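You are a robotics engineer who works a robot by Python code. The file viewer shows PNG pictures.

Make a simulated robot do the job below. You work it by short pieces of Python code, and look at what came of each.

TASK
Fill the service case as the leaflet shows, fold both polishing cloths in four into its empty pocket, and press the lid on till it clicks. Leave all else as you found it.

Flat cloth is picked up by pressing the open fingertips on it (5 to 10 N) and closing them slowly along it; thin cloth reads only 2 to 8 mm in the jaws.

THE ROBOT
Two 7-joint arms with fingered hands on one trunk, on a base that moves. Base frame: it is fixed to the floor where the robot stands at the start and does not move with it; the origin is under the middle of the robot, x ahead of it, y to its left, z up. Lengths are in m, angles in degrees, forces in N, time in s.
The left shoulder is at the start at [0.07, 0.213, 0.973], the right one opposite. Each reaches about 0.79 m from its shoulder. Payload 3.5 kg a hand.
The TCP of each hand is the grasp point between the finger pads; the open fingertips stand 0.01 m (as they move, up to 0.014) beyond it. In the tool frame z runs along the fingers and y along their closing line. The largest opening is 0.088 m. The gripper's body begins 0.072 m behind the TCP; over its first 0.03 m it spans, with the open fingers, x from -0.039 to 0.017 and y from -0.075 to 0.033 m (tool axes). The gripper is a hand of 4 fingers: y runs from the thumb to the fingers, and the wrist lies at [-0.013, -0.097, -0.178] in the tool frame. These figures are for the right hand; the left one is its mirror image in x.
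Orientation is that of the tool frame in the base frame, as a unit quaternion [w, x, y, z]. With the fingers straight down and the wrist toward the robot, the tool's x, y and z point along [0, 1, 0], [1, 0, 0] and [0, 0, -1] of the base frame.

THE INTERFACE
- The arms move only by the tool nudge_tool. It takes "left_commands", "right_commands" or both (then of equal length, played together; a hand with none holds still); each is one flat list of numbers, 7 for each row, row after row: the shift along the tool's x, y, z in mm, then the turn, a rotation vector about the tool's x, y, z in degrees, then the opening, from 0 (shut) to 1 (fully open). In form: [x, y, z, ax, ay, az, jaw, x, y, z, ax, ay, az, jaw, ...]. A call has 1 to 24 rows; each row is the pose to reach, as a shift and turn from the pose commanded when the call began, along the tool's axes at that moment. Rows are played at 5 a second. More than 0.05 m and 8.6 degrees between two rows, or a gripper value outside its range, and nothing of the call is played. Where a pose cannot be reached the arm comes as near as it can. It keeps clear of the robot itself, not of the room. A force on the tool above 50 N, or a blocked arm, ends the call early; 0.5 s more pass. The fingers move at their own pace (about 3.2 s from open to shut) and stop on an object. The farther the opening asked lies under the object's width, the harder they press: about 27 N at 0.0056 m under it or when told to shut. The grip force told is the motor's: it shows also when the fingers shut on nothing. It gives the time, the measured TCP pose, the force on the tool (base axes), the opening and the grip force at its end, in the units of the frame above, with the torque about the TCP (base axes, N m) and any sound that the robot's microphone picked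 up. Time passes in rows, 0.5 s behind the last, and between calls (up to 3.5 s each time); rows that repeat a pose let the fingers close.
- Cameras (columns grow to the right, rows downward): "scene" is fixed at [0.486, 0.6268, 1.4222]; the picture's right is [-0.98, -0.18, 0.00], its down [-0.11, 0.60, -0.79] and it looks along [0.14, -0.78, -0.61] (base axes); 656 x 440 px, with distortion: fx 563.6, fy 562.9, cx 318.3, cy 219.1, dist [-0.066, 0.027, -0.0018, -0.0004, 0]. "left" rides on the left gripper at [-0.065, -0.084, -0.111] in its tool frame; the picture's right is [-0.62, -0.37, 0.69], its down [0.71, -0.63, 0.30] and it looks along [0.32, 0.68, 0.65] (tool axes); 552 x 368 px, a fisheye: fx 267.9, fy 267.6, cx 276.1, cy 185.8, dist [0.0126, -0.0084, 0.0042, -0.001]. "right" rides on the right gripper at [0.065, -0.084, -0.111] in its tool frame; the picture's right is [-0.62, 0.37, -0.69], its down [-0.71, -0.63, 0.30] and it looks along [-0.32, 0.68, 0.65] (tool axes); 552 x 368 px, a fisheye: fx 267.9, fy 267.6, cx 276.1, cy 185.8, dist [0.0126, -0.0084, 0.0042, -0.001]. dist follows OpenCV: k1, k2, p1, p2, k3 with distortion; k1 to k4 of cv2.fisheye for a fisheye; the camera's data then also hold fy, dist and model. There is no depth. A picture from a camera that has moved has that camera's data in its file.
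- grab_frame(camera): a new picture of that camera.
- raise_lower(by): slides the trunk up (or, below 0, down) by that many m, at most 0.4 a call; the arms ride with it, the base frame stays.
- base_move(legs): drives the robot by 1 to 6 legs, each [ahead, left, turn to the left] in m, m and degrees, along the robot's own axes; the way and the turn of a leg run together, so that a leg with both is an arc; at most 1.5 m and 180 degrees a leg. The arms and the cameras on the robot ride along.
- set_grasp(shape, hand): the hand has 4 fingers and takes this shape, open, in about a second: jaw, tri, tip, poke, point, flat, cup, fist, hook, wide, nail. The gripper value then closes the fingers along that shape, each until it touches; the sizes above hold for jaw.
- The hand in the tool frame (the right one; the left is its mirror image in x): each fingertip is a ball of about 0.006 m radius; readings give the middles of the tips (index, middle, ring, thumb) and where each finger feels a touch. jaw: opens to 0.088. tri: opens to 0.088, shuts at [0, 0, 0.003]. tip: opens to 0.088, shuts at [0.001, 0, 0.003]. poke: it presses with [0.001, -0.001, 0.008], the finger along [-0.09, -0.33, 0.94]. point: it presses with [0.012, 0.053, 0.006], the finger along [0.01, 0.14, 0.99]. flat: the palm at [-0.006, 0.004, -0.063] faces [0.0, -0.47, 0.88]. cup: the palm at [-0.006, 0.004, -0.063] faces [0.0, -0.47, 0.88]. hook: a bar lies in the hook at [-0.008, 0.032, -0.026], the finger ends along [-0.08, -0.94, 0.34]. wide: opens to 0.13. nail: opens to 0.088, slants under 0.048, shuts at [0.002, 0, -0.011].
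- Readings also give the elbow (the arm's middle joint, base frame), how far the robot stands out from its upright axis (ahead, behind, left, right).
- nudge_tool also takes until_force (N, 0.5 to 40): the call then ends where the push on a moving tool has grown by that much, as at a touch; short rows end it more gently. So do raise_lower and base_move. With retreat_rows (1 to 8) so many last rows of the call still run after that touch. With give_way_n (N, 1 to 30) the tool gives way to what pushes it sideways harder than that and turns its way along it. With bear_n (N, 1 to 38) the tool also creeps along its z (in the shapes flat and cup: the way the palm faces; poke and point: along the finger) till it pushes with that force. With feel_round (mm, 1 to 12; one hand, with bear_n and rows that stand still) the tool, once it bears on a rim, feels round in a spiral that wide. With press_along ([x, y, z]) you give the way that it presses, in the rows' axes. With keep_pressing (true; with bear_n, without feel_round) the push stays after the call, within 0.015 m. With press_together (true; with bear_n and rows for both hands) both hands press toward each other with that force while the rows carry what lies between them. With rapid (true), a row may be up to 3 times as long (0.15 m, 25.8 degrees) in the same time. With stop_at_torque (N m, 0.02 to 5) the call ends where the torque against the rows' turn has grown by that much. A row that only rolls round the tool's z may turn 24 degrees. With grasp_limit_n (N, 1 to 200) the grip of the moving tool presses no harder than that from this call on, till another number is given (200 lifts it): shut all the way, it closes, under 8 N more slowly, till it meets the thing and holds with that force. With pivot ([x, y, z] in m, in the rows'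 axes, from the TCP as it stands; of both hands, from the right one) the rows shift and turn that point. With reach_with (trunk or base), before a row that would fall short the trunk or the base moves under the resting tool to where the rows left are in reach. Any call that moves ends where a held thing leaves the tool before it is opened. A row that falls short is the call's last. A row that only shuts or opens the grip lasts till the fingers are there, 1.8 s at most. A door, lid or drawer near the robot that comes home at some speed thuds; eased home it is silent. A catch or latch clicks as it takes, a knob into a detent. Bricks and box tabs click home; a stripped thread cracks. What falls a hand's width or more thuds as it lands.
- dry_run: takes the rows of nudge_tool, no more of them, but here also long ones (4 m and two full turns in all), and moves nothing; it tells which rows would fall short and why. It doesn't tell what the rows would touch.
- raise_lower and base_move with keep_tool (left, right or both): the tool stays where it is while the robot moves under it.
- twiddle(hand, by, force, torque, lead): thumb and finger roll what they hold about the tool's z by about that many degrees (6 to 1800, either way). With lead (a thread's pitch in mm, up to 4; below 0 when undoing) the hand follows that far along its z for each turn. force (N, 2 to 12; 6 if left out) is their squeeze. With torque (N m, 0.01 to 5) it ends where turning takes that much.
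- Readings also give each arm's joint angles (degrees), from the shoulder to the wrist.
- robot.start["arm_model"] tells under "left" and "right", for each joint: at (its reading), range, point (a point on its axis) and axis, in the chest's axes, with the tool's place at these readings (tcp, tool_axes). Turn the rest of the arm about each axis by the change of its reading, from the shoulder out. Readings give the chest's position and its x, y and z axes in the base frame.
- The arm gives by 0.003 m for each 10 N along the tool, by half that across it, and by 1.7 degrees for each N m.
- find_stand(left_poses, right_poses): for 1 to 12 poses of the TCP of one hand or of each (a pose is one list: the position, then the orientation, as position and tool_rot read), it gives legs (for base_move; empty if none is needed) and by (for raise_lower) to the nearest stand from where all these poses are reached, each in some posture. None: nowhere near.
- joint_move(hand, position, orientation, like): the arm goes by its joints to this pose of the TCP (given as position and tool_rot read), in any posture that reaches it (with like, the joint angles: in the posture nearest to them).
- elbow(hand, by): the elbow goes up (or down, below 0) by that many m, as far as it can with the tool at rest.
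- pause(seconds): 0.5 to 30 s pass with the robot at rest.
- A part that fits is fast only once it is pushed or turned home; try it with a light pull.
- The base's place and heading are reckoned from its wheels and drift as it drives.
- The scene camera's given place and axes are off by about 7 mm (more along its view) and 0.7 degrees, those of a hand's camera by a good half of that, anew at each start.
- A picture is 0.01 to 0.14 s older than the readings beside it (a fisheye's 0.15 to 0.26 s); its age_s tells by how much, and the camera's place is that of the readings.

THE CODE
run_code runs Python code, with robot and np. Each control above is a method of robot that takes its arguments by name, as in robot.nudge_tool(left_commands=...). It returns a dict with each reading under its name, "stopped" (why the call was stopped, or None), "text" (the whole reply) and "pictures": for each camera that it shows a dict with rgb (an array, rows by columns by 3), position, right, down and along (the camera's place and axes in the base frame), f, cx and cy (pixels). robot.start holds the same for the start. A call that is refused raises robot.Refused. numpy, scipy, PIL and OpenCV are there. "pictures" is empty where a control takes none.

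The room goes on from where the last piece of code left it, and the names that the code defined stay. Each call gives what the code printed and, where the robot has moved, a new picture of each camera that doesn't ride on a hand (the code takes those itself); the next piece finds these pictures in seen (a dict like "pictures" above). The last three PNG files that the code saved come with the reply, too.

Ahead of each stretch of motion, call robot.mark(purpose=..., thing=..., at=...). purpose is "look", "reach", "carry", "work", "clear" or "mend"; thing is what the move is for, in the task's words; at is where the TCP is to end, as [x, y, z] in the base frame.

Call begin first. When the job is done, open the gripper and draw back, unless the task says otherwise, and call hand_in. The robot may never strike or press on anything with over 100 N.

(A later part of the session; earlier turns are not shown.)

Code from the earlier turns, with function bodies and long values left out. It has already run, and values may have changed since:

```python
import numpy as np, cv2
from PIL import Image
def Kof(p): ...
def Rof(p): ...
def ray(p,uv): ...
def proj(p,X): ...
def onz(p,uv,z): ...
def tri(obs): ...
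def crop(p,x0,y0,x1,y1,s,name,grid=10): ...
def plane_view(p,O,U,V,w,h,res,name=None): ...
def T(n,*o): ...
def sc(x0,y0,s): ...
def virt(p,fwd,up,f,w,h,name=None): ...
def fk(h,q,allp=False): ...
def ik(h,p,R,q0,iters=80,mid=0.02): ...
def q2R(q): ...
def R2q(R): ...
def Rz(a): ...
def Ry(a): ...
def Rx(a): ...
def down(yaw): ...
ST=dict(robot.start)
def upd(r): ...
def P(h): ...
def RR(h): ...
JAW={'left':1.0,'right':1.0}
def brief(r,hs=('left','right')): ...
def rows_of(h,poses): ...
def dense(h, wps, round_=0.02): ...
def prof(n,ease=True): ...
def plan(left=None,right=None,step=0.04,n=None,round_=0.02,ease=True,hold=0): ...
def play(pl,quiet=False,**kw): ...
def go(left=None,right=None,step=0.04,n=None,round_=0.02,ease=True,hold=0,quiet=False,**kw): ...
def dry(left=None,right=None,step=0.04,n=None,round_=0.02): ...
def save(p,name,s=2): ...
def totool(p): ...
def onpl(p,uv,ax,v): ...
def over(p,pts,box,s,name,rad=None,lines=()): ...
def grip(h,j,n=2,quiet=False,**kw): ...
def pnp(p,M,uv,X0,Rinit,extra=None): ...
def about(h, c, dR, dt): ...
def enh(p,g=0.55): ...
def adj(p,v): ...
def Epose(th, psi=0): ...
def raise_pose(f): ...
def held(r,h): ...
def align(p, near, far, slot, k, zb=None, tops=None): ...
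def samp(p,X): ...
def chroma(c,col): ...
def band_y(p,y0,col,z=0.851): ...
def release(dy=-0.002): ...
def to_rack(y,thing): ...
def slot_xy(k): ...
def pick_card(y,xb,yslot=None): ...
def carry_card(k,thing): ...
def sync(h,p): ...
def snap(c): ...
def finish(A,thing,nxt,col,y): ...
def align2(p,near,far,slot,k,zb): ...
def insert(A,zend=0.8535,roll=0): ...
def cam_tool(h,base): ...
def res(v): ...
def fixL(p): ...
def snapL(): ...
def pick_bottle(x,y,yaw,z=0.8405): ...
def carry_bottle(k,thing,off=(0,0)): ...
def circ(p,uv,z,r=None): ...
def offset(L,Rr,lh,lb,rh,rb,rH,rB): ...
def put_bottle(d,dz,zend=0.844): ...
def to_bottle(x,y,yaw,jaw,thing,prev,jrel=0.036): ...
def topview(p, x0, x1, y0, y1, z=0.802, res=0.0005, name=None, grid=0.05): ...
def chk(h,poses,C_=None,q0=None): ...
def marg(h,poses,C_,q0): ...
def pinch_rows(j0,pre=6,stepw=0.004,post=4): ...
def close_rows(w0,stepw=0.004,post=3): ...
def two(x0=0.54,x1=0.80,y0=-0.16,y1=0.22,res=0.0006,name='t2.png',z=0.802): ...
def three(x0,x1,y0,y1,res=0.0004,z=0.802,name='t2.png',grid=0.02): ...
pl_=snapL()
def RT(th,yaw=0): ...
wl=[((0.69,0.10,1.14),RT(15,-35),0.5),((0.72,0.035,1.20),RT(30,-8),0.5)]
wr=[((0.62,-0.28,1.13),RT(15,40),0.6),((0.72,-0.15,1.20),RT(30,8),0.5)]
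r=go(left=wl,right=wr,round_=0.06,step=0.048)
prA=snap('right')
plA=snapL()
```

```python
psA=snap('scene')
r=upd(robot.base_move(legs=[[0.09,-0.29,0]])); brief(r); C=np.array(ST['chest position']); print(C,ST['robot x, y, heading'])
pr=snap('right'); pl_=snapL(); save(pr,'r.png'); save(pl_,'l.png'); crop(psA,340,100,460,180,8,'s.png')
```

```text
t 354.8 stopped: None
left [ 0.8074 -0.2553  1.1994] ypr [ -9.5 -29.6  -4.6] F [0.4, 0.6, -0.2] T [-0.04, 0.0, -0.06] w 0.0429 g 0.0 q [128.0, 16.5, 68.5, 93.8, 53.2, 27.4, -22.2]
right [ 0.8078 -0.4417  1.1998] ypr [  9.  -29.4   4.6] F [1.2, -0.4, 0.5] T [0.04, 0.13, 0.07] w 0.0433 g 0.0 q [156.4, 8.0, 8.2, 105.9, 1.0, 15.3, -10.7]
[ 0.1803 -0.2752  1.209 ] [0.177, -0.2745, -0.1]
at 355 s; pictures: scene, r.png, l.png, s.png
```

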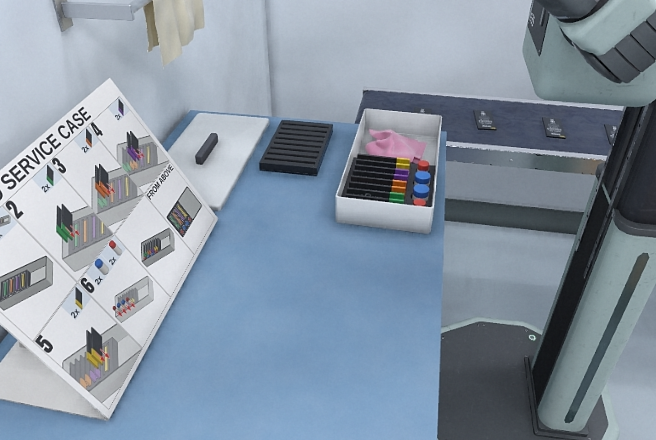

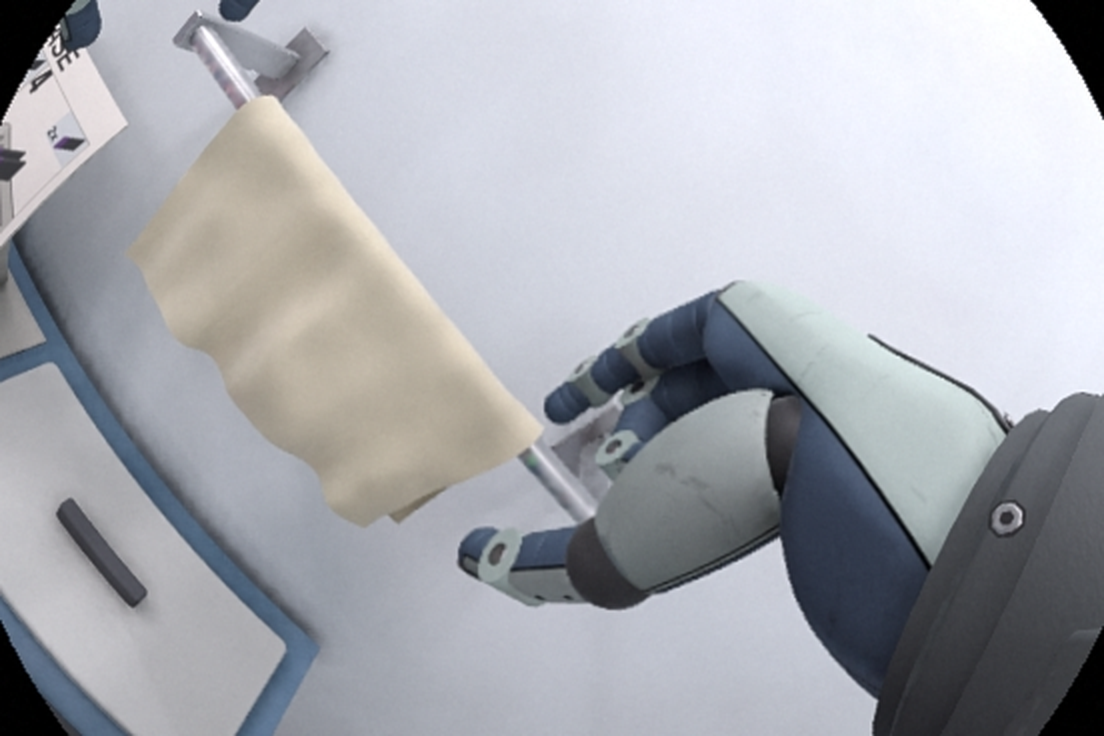

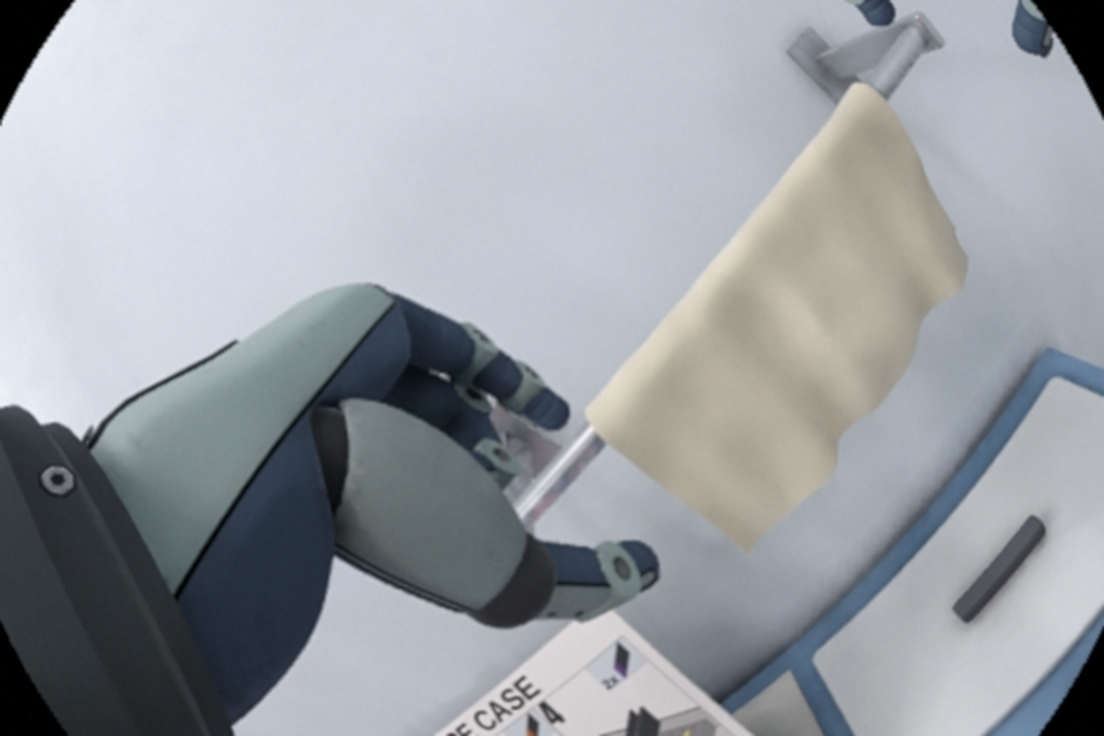

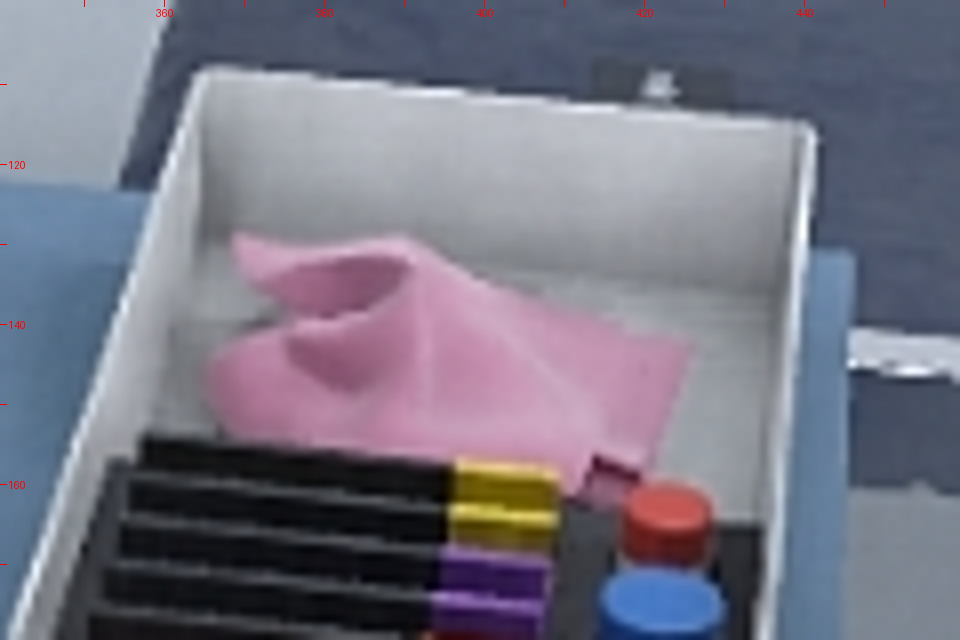

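```python
crop(pr,75,0,175,75,8,'a.png'); crop(pr,160,190,310,280,7,'b.png'); 
a=crop(pl_,385,0,495,150,6,None); b=crop(pl_,245,170,400,290,6,None)
im=Image.new('RGB',(a.width+b.width,a.height)); im.paste(a,(0,0)); im.paste(b,(a.width,0)); im.save('c.png')
print(pr['position'],pl_['position'])
```

```text
[ 0.6719 -0.3949  1.2547] [ 0.6763 -0.2997  1.2552]
at 355 s; pictures: a.png, b.png, c.png
```

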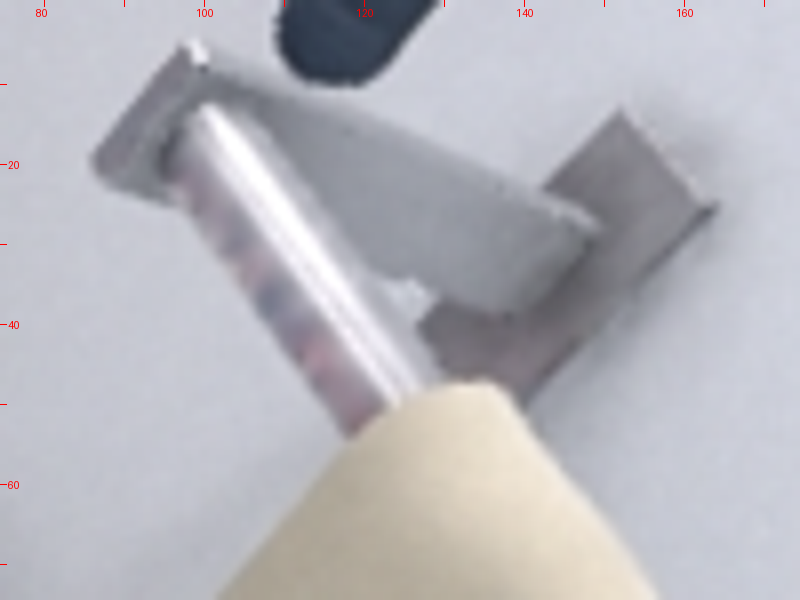

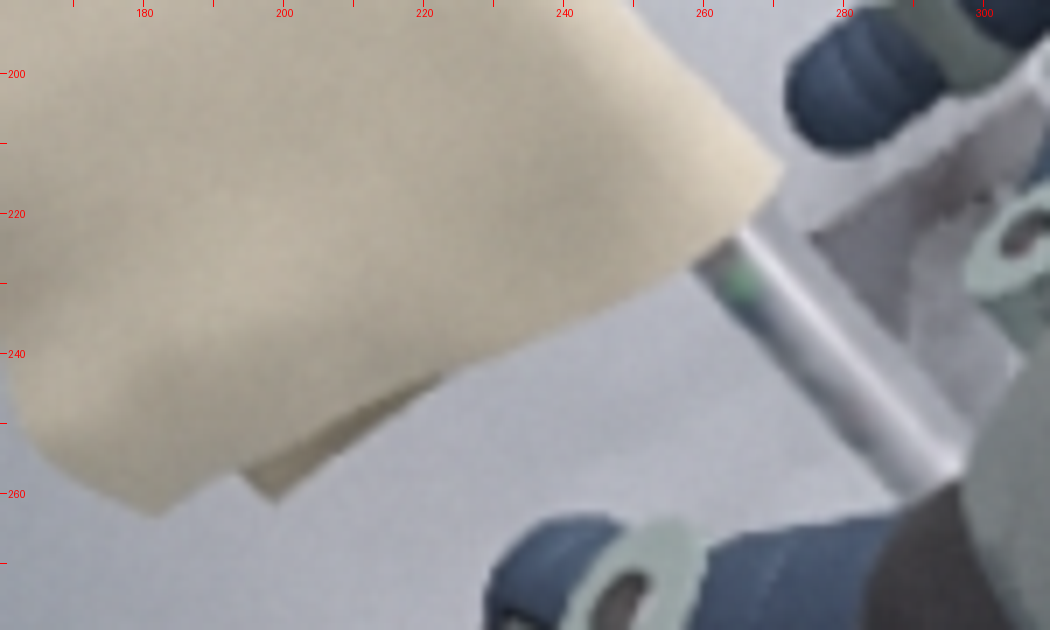

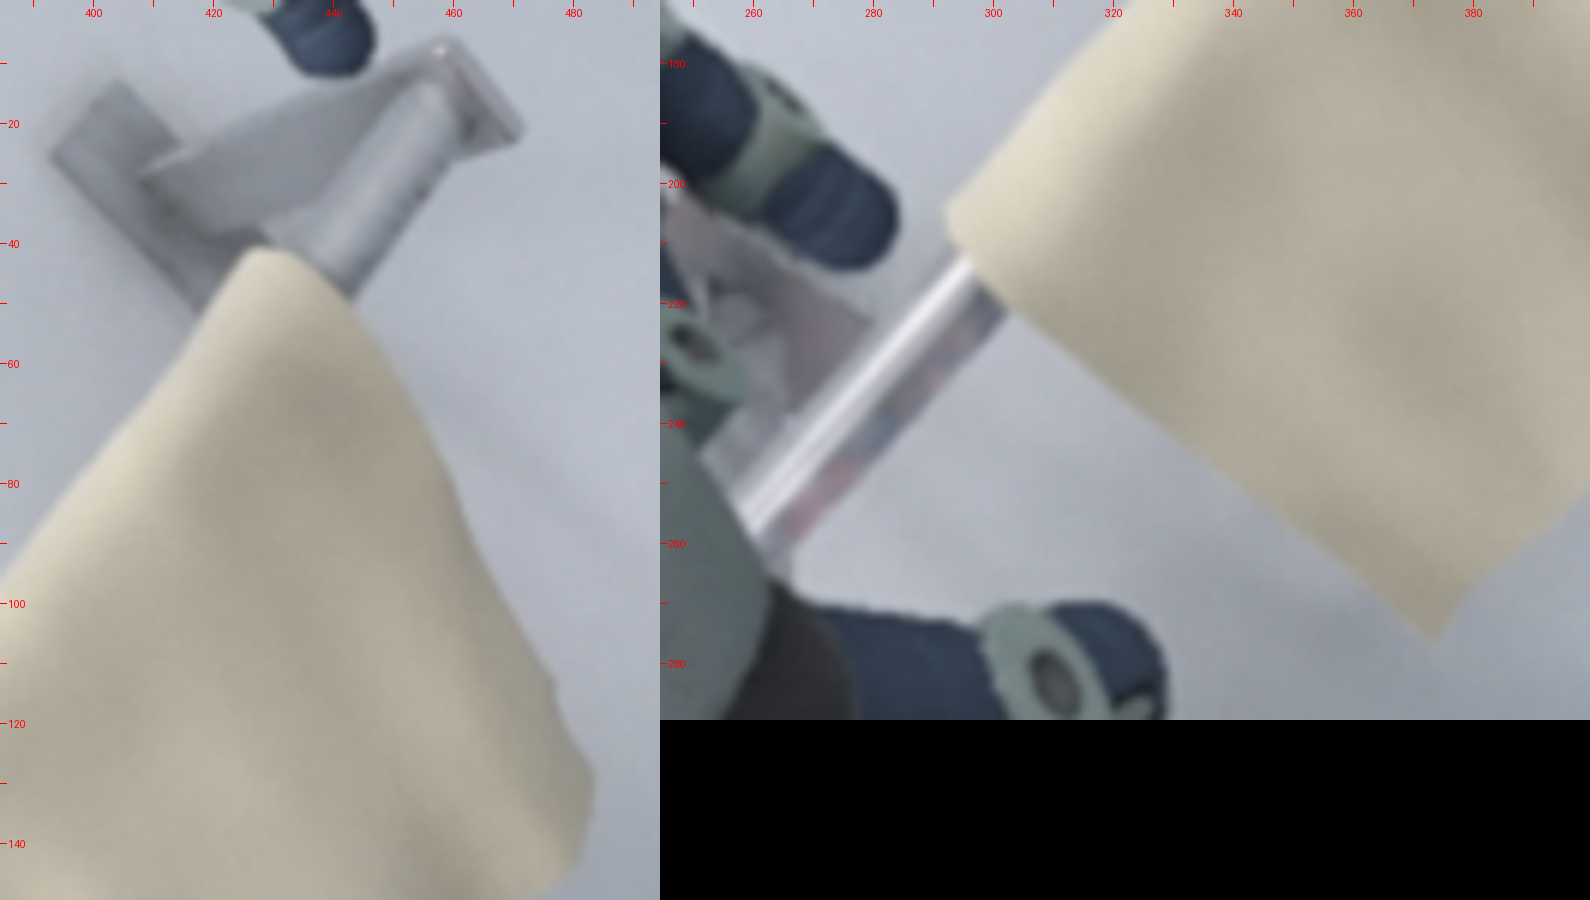

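```python
print('top left ',tri([(pr,(136,47.5)),(pl_,(291.5,204)),(plA,(416.5,24.5)),(prA,(298,232.5))]))
print('top left2',tri([(pr,(136,47.5)),(pl_,(291.5,204))]))
print('top right',tri([(pr,(271,213.5)),(pl_,(426.5,41)),(prA,(378,318))]))
print('top right2',tri([(pr,(271,213.5)),(pl_,(426.5,41))]))
print('front left corner',tri([(pr,(63,125.5)),(pl_,(373.5,276.5)),(plA,(470,88.5))]), tri([(pr,(63,125.5)),(pl_,(373.5,276.5)),(psA,(163,66.5))]))
print('back left corner',tri([(plA,(453.5,75.5)),(psA,(147.5,51.5)),(prA,(251,256))]))
print('front right corner',tri([(pr,(181.5,263.3)),(pl_,(483,130)),(prA,(314,342))]))
print('bracket L top',tri([(pr,(99,4.5)),(plA,(392,57)),(psA,(129.5,5))]))
for x in (0.915,0.925,0.935):
    print(x,'R cam',onpl(pr,(123.5,48.5),0,x),onpl(pr,(264.5,223.5),0,x),onpl(pr,(293,254),0,x),'L cam',onpl(pl_,(297.5,215),0,x),onpl(pl_,(263,254),0,x),onpl(pl_,(437.5,43),0,x))
print('back right corner',onpl(pr,(198.7,261.3),0,0.94))
```

```text
top left  (array([ 0.9189, -0.2442,  1.1683]), [array([-2.1,  4.4]), array([3.4, 6.7]), array([-1.2, -0.2]), array([ 6.2, -3.5])])
top left2 (array([ 0.9066, -0.2502,  1.1783]), [array([ 0.9, -0.7]), array([0.9, 0.8])])
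top right (array([ 0.9128, -0.4643,  1.1731]), [array([-1.5,  1.9]), array([-0.8,  0.2]), array([ 0.9, -0.6])])
top right2 (array([ 0.9093, -0.4627,  1.1752]), [array([-1.2,  0.9]), array([-1.1, -1. ])])
front left corner (array([ 0.9054, -0.2366,  1.0469]), [array([0.4, 0.7]), array([0.3, 1.5]), array([-0.7, -0.6])]) (array([ 0.9116, -0.234 ,  1.043 ]), [array([1.6, 0.7]), array([-1.2,  1.4]), array([0.7, 0.3])])
back left corner (array([ 0.9421, -0.2467,  1.0642]), [array([-2.5,  0.6]), array([ 0.6, -0.4]), array([-0.2,  2.3])])
front right corner (array([ 0.9206, -0.4546,  1.0446]), [array([-0.1,  1.1]), array([-2. ,  0.4]), array([0.3, 0.7])])
bracket L top (array([ 0.9119, -0.1668,  1.1695]), [array([0.1, 2.8]), array([-3.5,  2. ]), array([ 3., -1.])])
0.915 R cam [[ 0.915  -0.2334  1.1629]] [[ 0.915  -0.4689  1.1627]] [[ 0.915  -0.5147  1.1642]] L cam [[ 0.915  -0.2431  1.1648]] [[ 0.915  -0.1883  1.1655]] [[ 0.915  -0.4766  1.1606]]
0.925 R cam [[ 0.925  -0.2268  1.1591]] [[ 0.925  -0.4719  1.1589]] [[ 0.925  -0.5196  1.1605]] L cam [[ 0.925  -0.2407  1.161 ]] [[ 0.925  -0.1836  1.1618]] [[ 0.925  -0.484   1.1566]]
0.935 R cam [[ 0.935  -0.2201  1.1554]] [[ 0.935  -0.475   1.1552]] [[ 0.935  -0.5245  1.1568]] L cam [[ 0.935  -0.2384  1.1572]] [[ 0.935 -0.179  1.158]] [[ 0.935  -0.4914  1.1527]]
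back right corner [[ 0.94   -0.4689  1.0525]]
at 355 s; pictures: none, as the robot has not moved
```

```python
prB,plB=pr,pl_
r=go(left=[((0.895,-0.262,1.212),RT(30,-8),0.5)],right=[((0.895,-0.448,1.212),RT(30,8),0.5)],step=0.03)
pr=snap('right'); pl_=snapL(); save(pr,'r.png'); save(pl_,'l.png')
```

```text
t 356.9 stopped: None
left [ 0.8944 -0.2623  1.2128] ypr [ -9.5 -29.6  -4.6] F [0.5, 0.5, 0.1] T [-0.02, 0.06, -0.07] w 0.0429 g 0.1 q [122.4, 7.0, 64.1, 65.2, 42.1, 15.6, -36.5]
right [ 0.8963 -0.4476  1.2124] ypr [  9.  -29.4   4.6] F [1.2, -0.5, 0.3] T [0.03, 0.11, 0.07] w 0.0433 g 0.1 q [142.4, 6.5, 8.5, 79.7, -0.5, 3.1, -11.4]
   left joints allow a turn about the tool's z of : [70.0, -40.0]
   right joints allow a turn about the tool's z of : [80.0, -70.0]
at 357 s; pictures: scene, r.png, l.png
```

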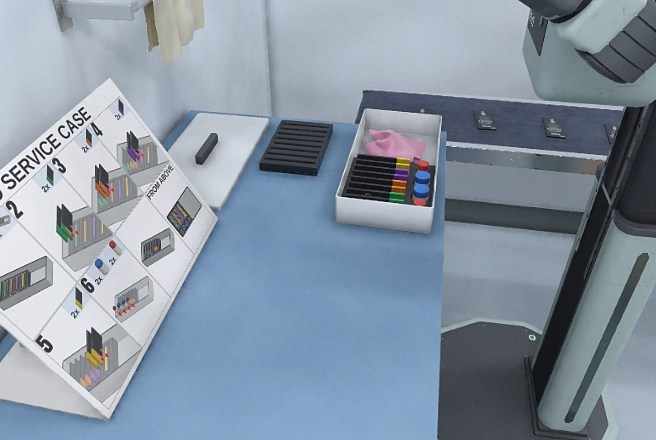

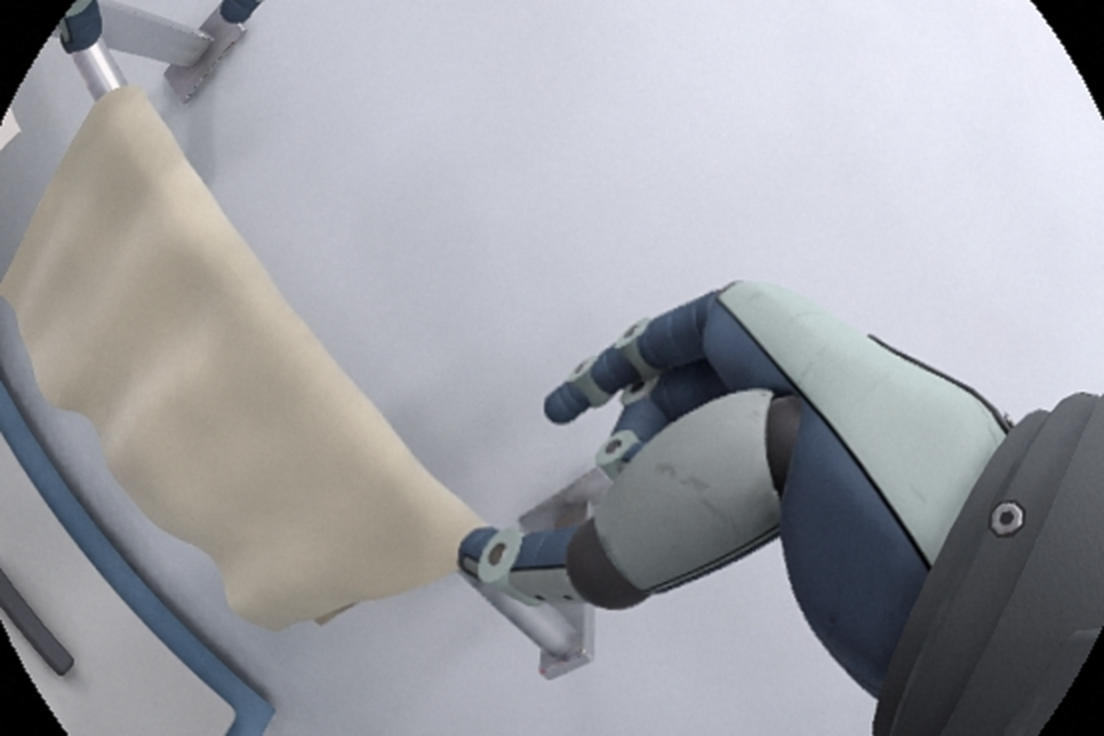

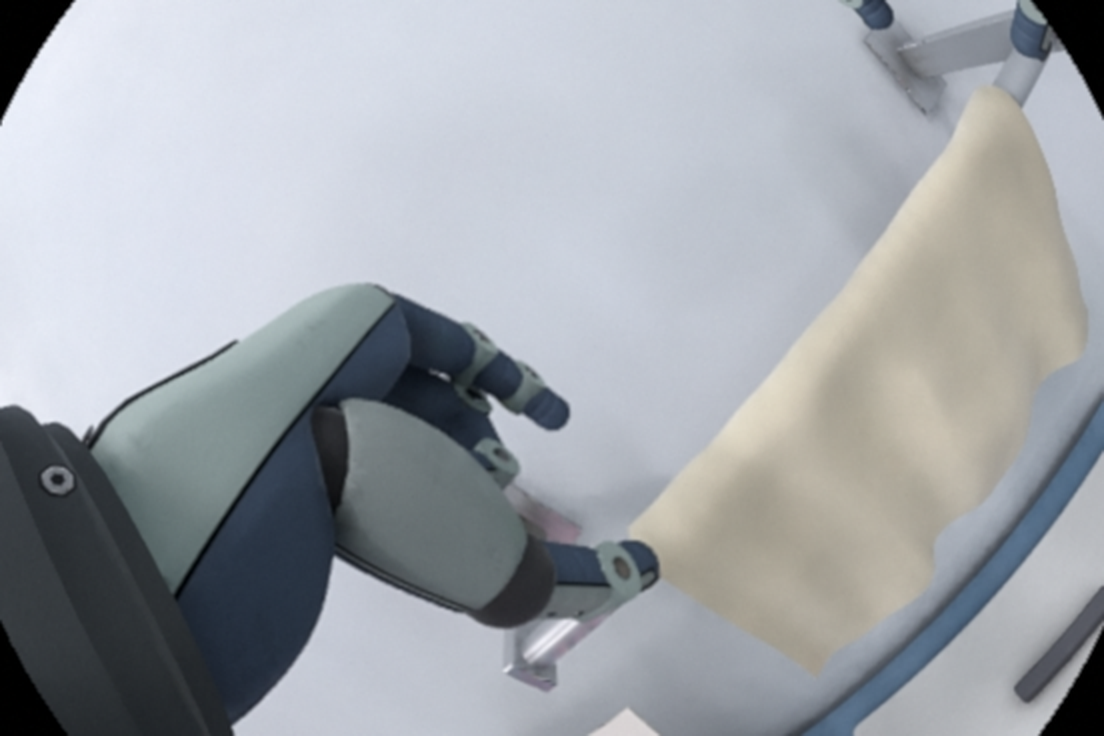

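```python
a=crop(pr,25,10,95,70,9,None); b=crop(pr,215,255,305,345,8,None)
im=Image.new('RGB',(a.width+b.width,b.height)); im.paste(a,(0,0)); im.paste(b,(a.width,0)); im.save('a.png')
a=crop(pl_,475,10,545,70,9,None); b=crop(pl_,245,255,345,345,8,None)
im=Image.new('RGB',(a.width+b.width,b.height)); im.paste(a,(0,0)); im.paste(b,(a.width,0)); im.save('b.png')
```

```text
at 357 s; pictures: a.png, b.png
```

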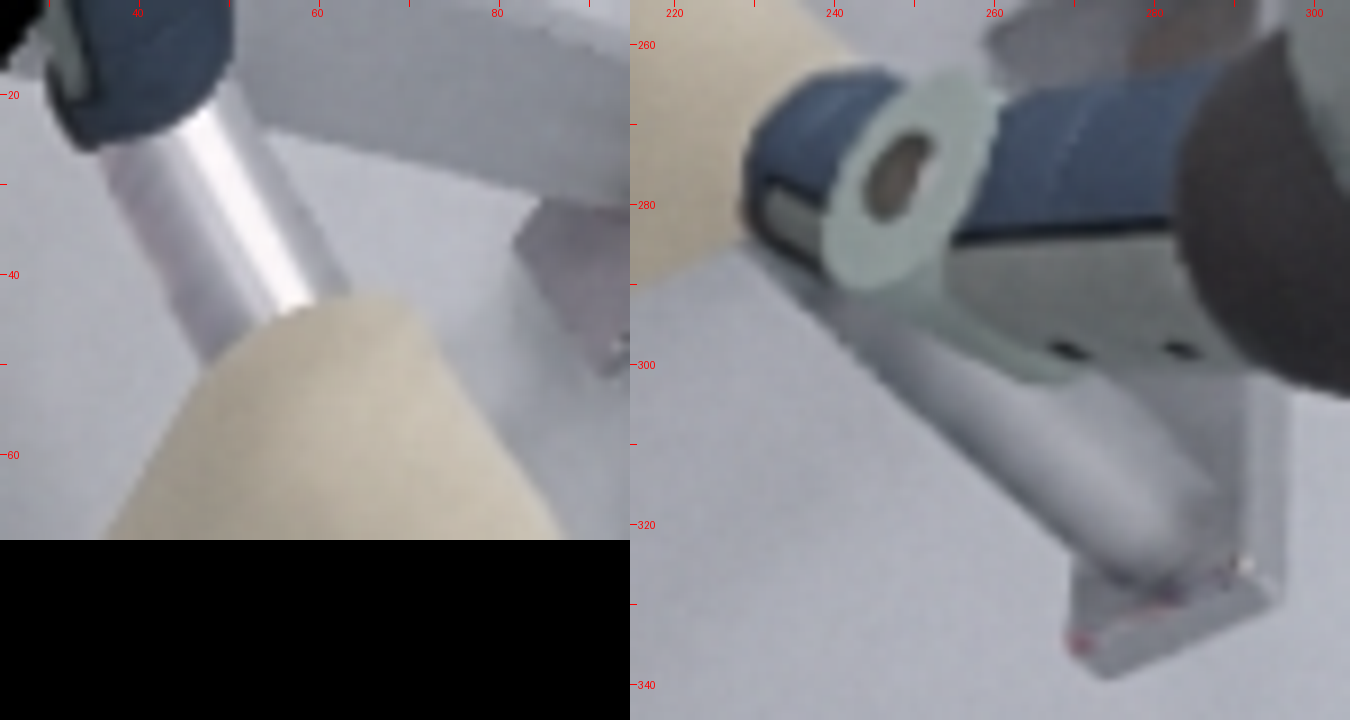

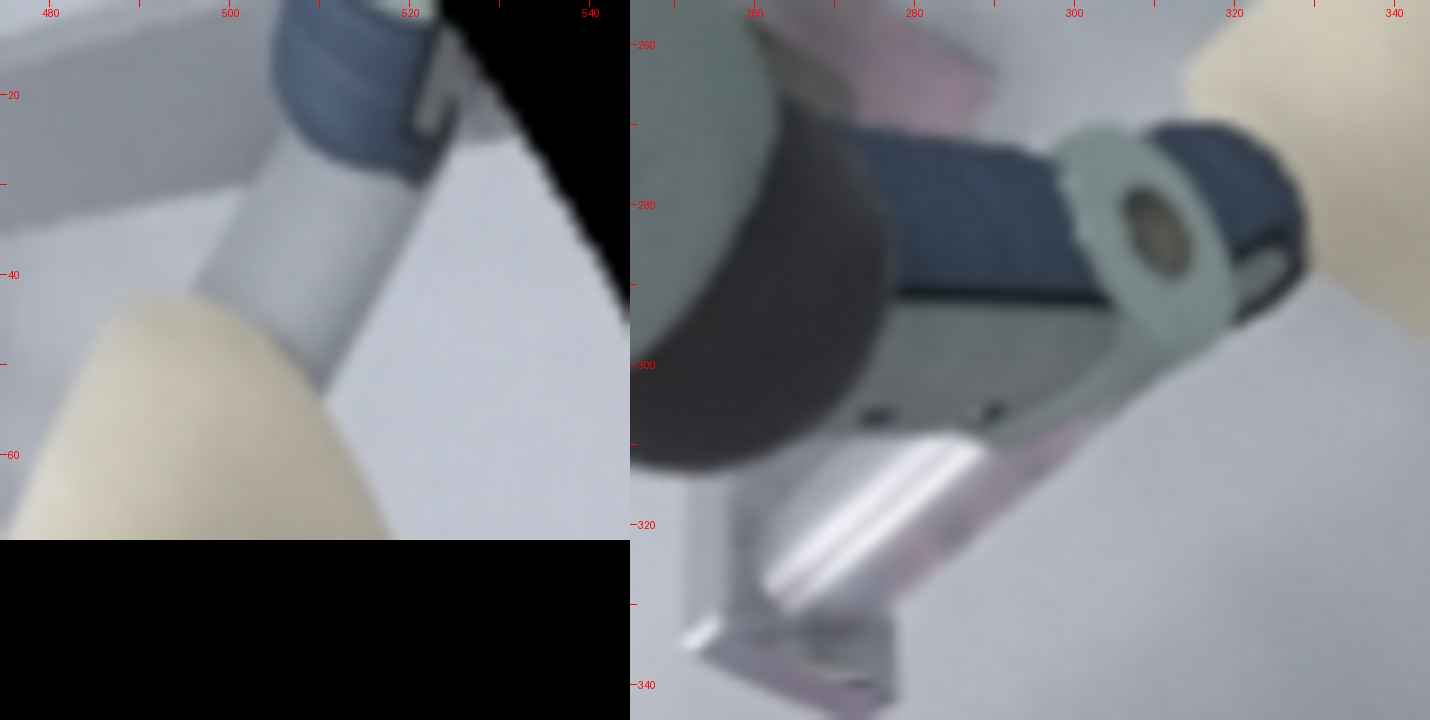

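```python
from scipy.optimize import least_squares
def fitbar(obs):
    def res(v):
        x,z,rr,sx=v; out=[]
        a=np.array([sx,1,0]); a/=np.linalg.norm(a); c=np.array([x,-0.35,z])
        for p,uv,sg in obs:
            d=ray(p,uv)[0]; n=np.cross(d,a); n/=np.linalg.norm(n)
            out.append((p['position']-c)@n-sg*rr)
        return out+[sx*0.05]
    s=least_squares(res,[0.92,1.16,0.007,0]); return np.round(s.x,4),np.round(s.fun*1000,1)
oR=[(pr,(47.5,49.5),-1),(pr,(63.5,42),1),(pr,(36,27),-1),(pr,(240,295.5),-1),(pr,(269.5,324),-1),(pr,(286,314),1),
    (prB,(118.5,54),-1),(prB,(129.5,46),1),(prB,(97,26),-1),(prB,(258,228),-1),(prB,(270,217.5),1),(prB,(287.5,260),-1),(prB,(298,250),1)]
oL=[(pl_,(510,53),-1),(pl_,(495.5,41.5),1),(pl_,(521,31),-1),(pl_,(277.5,330),-1),(pl_,(305,305.5),-1),(pl_,(262,320),1),
    (plB,(443.5,48.5),-1),(plB,(459,27),-1),(plB,(303,221.5),-1),(plB,(267,260),-1),(plB,(292,210),1),(plB,(256,248),1)]
print(fitbar(oR),fitbar(oL))
print('R: top left',tri([(prB,(136,47.5)),(pr,(70,43))]),'front right',tri([(prB,(181.5,263.3)),(pr,(138,314))]))
print('L: top left',tri([(plB,(291.5,204)),(pl_,(313.5,264))]),'top right',tri([(plB,(426.5,41)),(pl_,(488,43))]),'front left',tri([(plB,(373.5,276.5)),(pl_,(409.5,338))]))
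print(onpl(pr,(228,286),0,0.913),onpl(pl_,(329.5,288.5),0,0.913))
```

```text
(array([0.9187, 1.1613, 0.0076, 0.0016]), array([ 0.5, -0.2,  0.8,  0.3, -0.7, -0.7,  0.1, -0.8, -1.1, -0.3,  0.8,  0.4,  0.9,  0.1])) (array([0.9192, 1.1614, 0.008 , 0.0384]), array([ 0.4, -0.7,  1. , -0.1,  0.4, -1. , -0.9, -1. , -0.4,  0.6, -0.3,  2.1,  1.9]))
R: top left (array([ 0.9325, -0.2349,  1.1675]), [array([-0.2,  1.2]), array([ 0.2, -1.6])]) front right (array([ 0.9157, -0.4527,  1.0502]), [array([0.2, 0.2]), array([-0.2, -0.2])])
L: top left (array([ 0.9233, -0.2466,  1.1741]), [array([-0.2,  0.1]), array([ 0.2, -0.1])]) top right (array([ 0.9297, -0.4769,  1.1662]), [array([0. , 0.4]), array([-0. , -0.5])]) front left (array([ 0.9067, -0.2379,  1.0475]), [array([ 0.3, -0.2]), array([-0.4,  0.3])])
[[ 0.913  -0.4712  1.1549]] [[ 0.913  -0.2408  1.156 ]]
at 357 s; pictures: none, as the robot has not moved
```

```python
robot.mark(purpose='reach',thing='beige polishing cloth',at=[0.917,-0.264,1.166])
r=go(left=[((0.905,-0.264,1.187),RT(30,-8),0.42),((0.917,-0.264,1.166),RT(30,-8),0.42)],right=[((0.904,-0.450,1.187),RT(30,8),0.42),((0.916,-0.450,1.166),RT(30,8),0.42)],n=7,round_=0.005)
pr=snap('right'); pl_=snapL(); a=crop(pr,190,170,330,300,5,None); b=crop(pl_,225,170,365,300,5,None)
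im=Image.new('RGB',(a.width+b.width,b.height)); im.paste(b,(0,0)); im.paste(a,(a.width,0)); im.save('a.png')
```

```text
t 359.2 stopped: None
left [ 0.9173 -0.2643  1.166 ] ypr [ -9.  -29.7  -4.8] F [0.3, 0.6, -0.1] T [-0.04, 0.01, -0.08] w 0.0363 g 0.1 q [116.4, 4.8, 60.9, 60.6, 36.5, 17.1, -37.3]
right [ 0.9171 -0.4493  1.1661] ypr [  9.5 -29.9   4.5] F [0.8, -0.5, 0.4] T [0.03, 0.1, 0.07] w 0.0363 g 0.0 q [134.7, 6.4, 8.0, 75.8, -2.4, 7.1, -12.7]
   left joints allow a turn about the tool's z of : [70.0, -30.0]
   right joints allow a turn about the tool's z of : [70.0, -60.0]
at 359 s; pictures: scene, a.png
```

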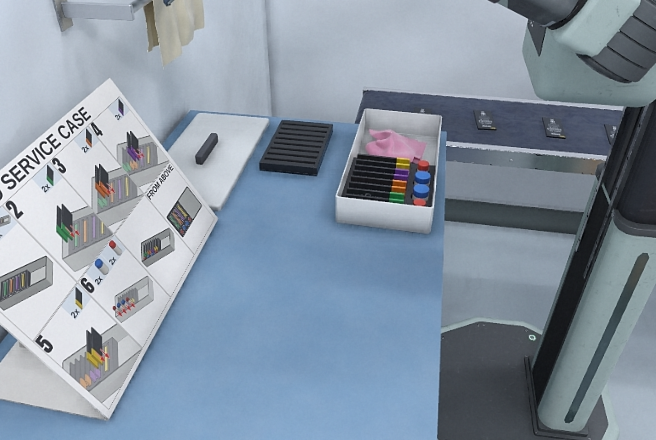

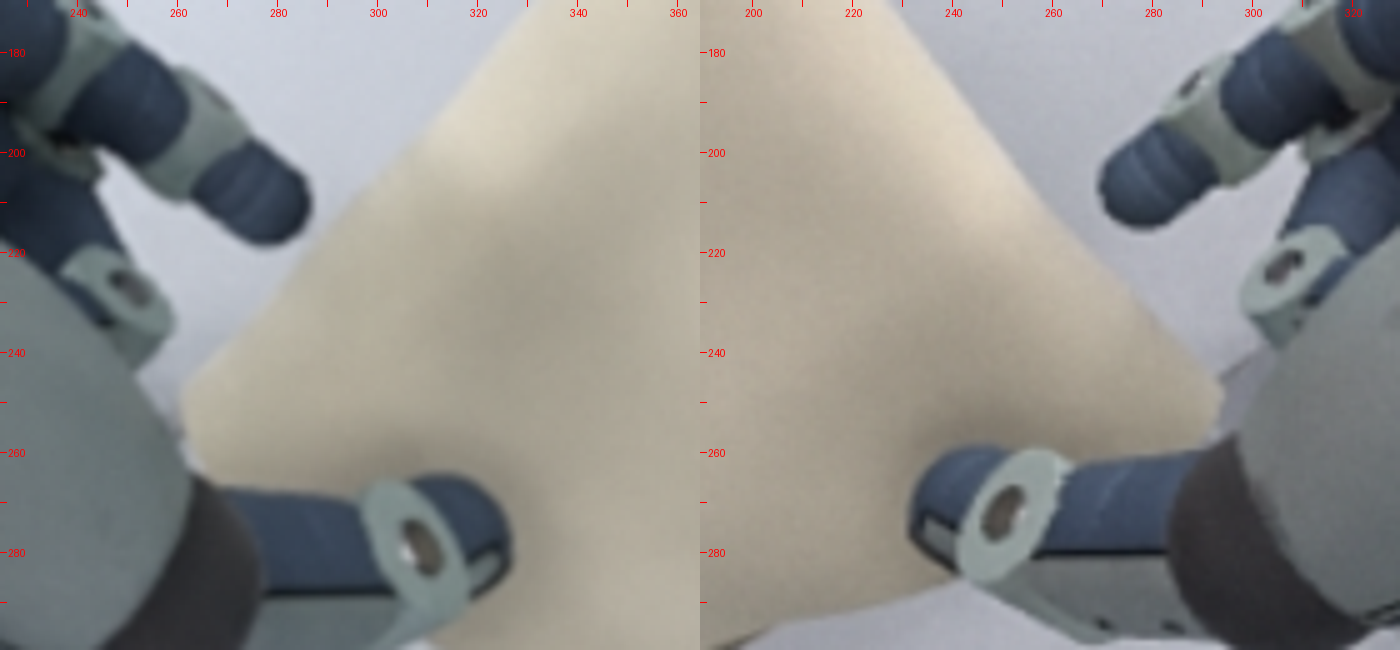

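```python
robot.mark(purpose='carry',thing='beige polishing cloth',at=[0.80,-0.264,1.25])
r=grip(['left','right'],0.0,n=3,grasp_limit_n=4)
pr=snap('right'); pl_=snapL(); a=crop(pr,190,170,330,300,5,None); b=crop(pl_,225,170,365,300,5,None)
im=Image.new('RGB',(a.width+b.width,b.height)); im.paste(b,(0,0)); im.paste(a,(a.width,0)); im.save('a.png')
```

```text
t 361.7 stopped: None
left [ 0.9145 -0.264   1.1717] ypr [ -9.1 -30.1  -5.1] F [-0.8, 0.2, 6.2] T [-0.02, 0.0, -0.05] w 0.0 g 4.2 q [116.6, 4.7, 61.0, 60.3, 36.5, 16.9, -37.4]
right [ 0.9147 -0.4488  1.1719] ypr [  9.6 -30.4   4.6] F [-0.8, -0.6, 7.5] T [0.05, 0.1, 0.07] w 0.0041 g 4.2 q [134.8, 6.4, 8.1, 75.5, -2.4, 7.0, -12.7]
   left_mean force : [0.67, 0.36, 2.57]
   right_mean force : [0.51, -0.57, 3.29]
   right_touch : [[0.0016, 0.0043, 0.0081], None, None, None]
   left joints allow a turn about the tool's z of : [70.0, -30.0]
   right joints allow a turn about the tool's z of : [70.0, -60.0]
[[[-0.0015, 0.0105, 0.0046], [0.0076, -0.003, -0.0451], [0.0205, -0.0049, -0.0526], [-0.0008, -0.0045, 0.0021]], [[0.0009, 0.0071, 0.0036], [-0.0072, -0.0034, -0.046], [-0.0216, -0.0043, -0.0515], [0.0016, -0.0079, 0.0023]]]
at 362 s; pictures: scene, a.png
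```

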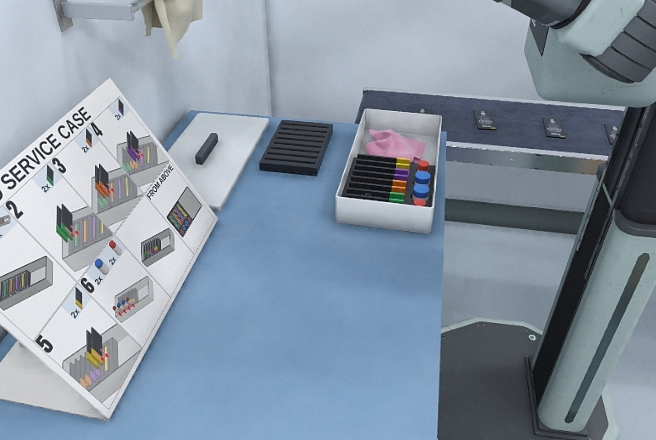

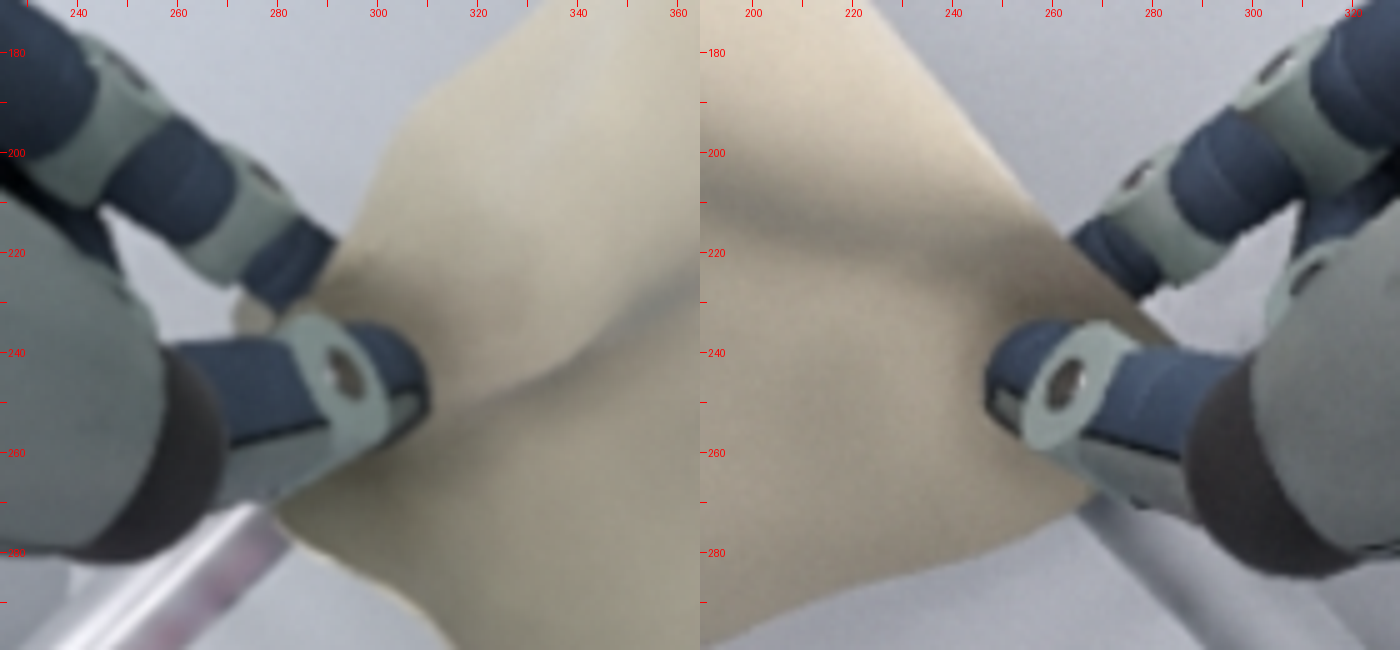

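```python
pL=P('left'); pR=P('right')
# commanded pose lies about 6 mm deeper than the measured one
rows=[0,0,-5,0,0,0,0, 0,0,-9,0,0,0,0, 0,0,-15,0,0,0,0, 0,2,-24,0,0,0,0, 0,5,-34,0,0,0,0, 0,8,-42,0,0,0,0]
r=upd(robot.nudge_tool(left_commands=rows,right_commands=rows,grasp_limit_n=8)); brief(r); print(ST['left_fingertips'],ST['right_fingertips'])
pr=snap('right'); pl_=snapL(); save(pr,'r.png'); save(pl_,'l.png')
```

```text
t 364.5 stopped: None
left [ 0.9025 -0.2624  1.2074] ypr [ -9.  -29.8  -4.8] F [0.3, 0.3, 0.0] T [-0.01, 0.04, -0.06] w 0.0 g 8.1 q [120.7, 6.3, 64.5, 62.6, 41.5, 15.7, -37.6]
right [ 0.9022 -0.4514  1.2067] ypr [  9.5 -29.9   4.6] F [1.1, -0.6, 0.0] T [0.04, 0.08, 0.08] w 0.0004 g 7.7 q [140.9, 6.8, 7.9, 78.4, -1.7, 3.5, -12.3]
   left joints allow a turn about the tool's z of : [70.0, -40.0]
   right joints allow a turn about the tool's z of : [80.0, -70.0]
[[-0.0013, 0.0089, 0.0049], [0.0071, -0.0023, -0.0484], [0.0219, -0.0036, -0.0546], [-0.001, -0.0024, 0.0022]] [[0.0031, 0.0035, 0.004], [-0.0071, -0.0017, -0.0492], [-0.02, -0.0047, -0.055], [0.0016, -0.0079, 0.0023]]
at 365 s; pictures: scene, r.png, l.png
```

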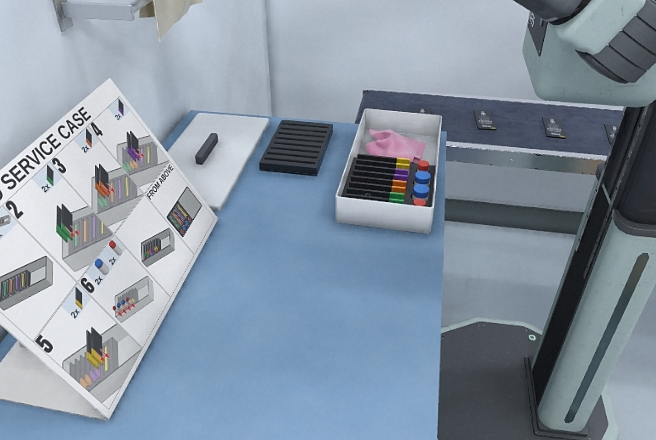

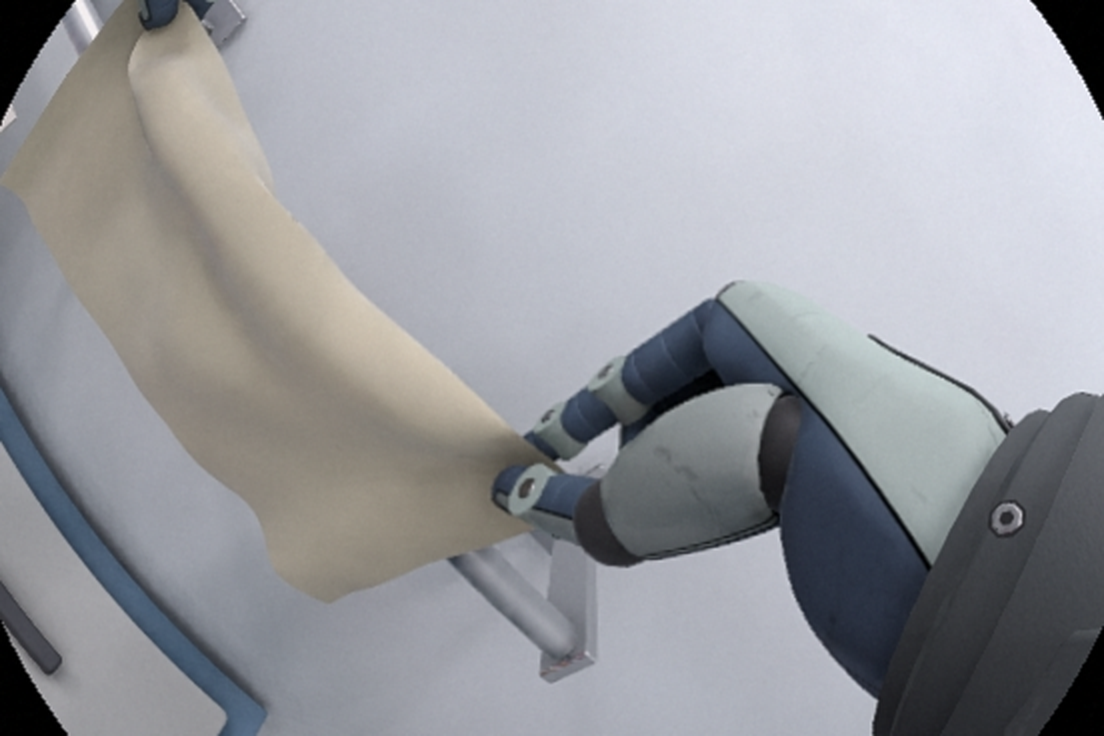

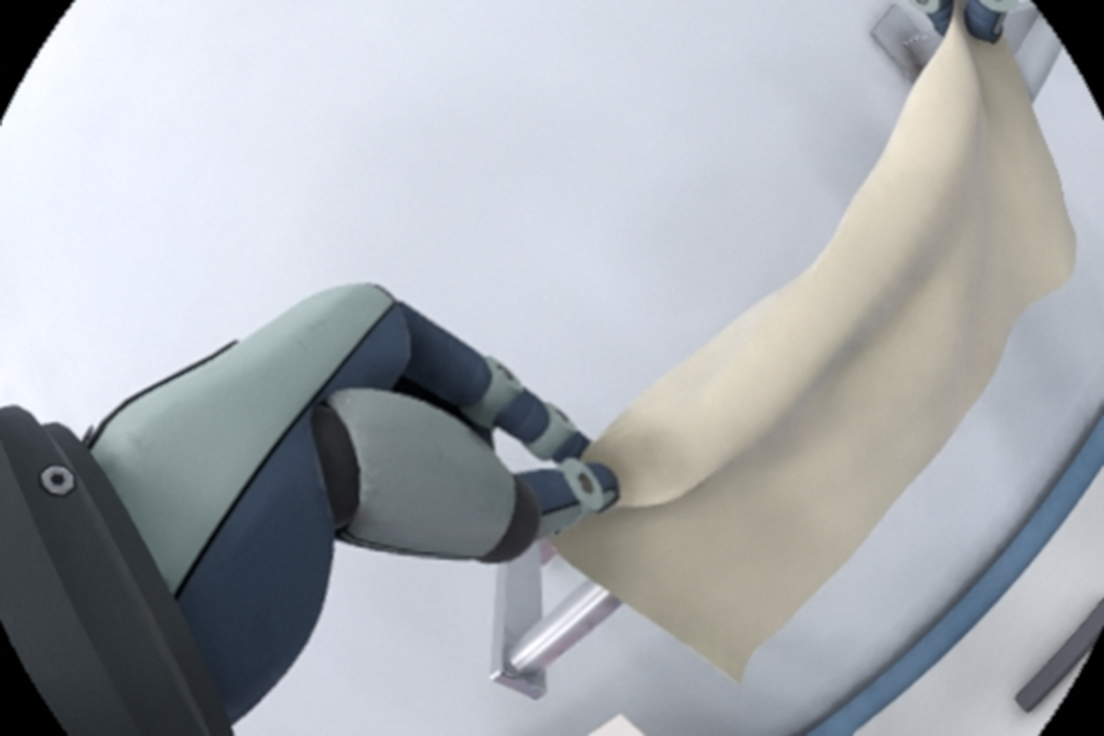

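```python
robot.mark(purpose='carry',thing='beige polishing cloth',at=[0.535,0.115,0.82])
yl,yr=P('left')[1],P('right')[1]
path=[(0.89,1.26,30),(0.85,1.285,30),(0.78,1.25,25),(0.72,1.14,20)]
r=go(left=[((x,yl+0.001,z),RT(t,-8),0) for x,z,t in path],right=[((x,yr-0.001,z),RT(t,8),0) for x,z,t in path],step=0.03,round_=0.03)
pr=snap('right'); pl_=snapL(); save(pr,'r.png'); ps=snap('scene'); crop(ps,170,0,330,130,6,'s.png')
```

```text
t 367.4 stopped: None
left [ 0.7196 -0.2604  1.1398] ypr [ -8.4 -19.7  -2.6] F [0.3, 0.3, -0.1] T [-0.02, 0.02, -0.04] w 0.0 g 8.3 q [129.4, 15.6, 71.0, 110.2, 66.2, 24.2, -3.5]
right [ 0.7204 -0.4524  1.1399] ypr [  8.3 -19.9   2.8] F [0.9, -0.2, 0.6] T [0.0, 0.13, 0.03] w 0.0 g 7.8 q [163.0, 8.9, 5.7, 123.8, 1.6, 17.1, -10.8]
   left joints allow a turn about the tool's z of : [180.0, -60.0]
   right joints allow a turn about the tool's z of : [220.0, -210.0]
at 368 s; pictures: scene, r.png, s.png
```

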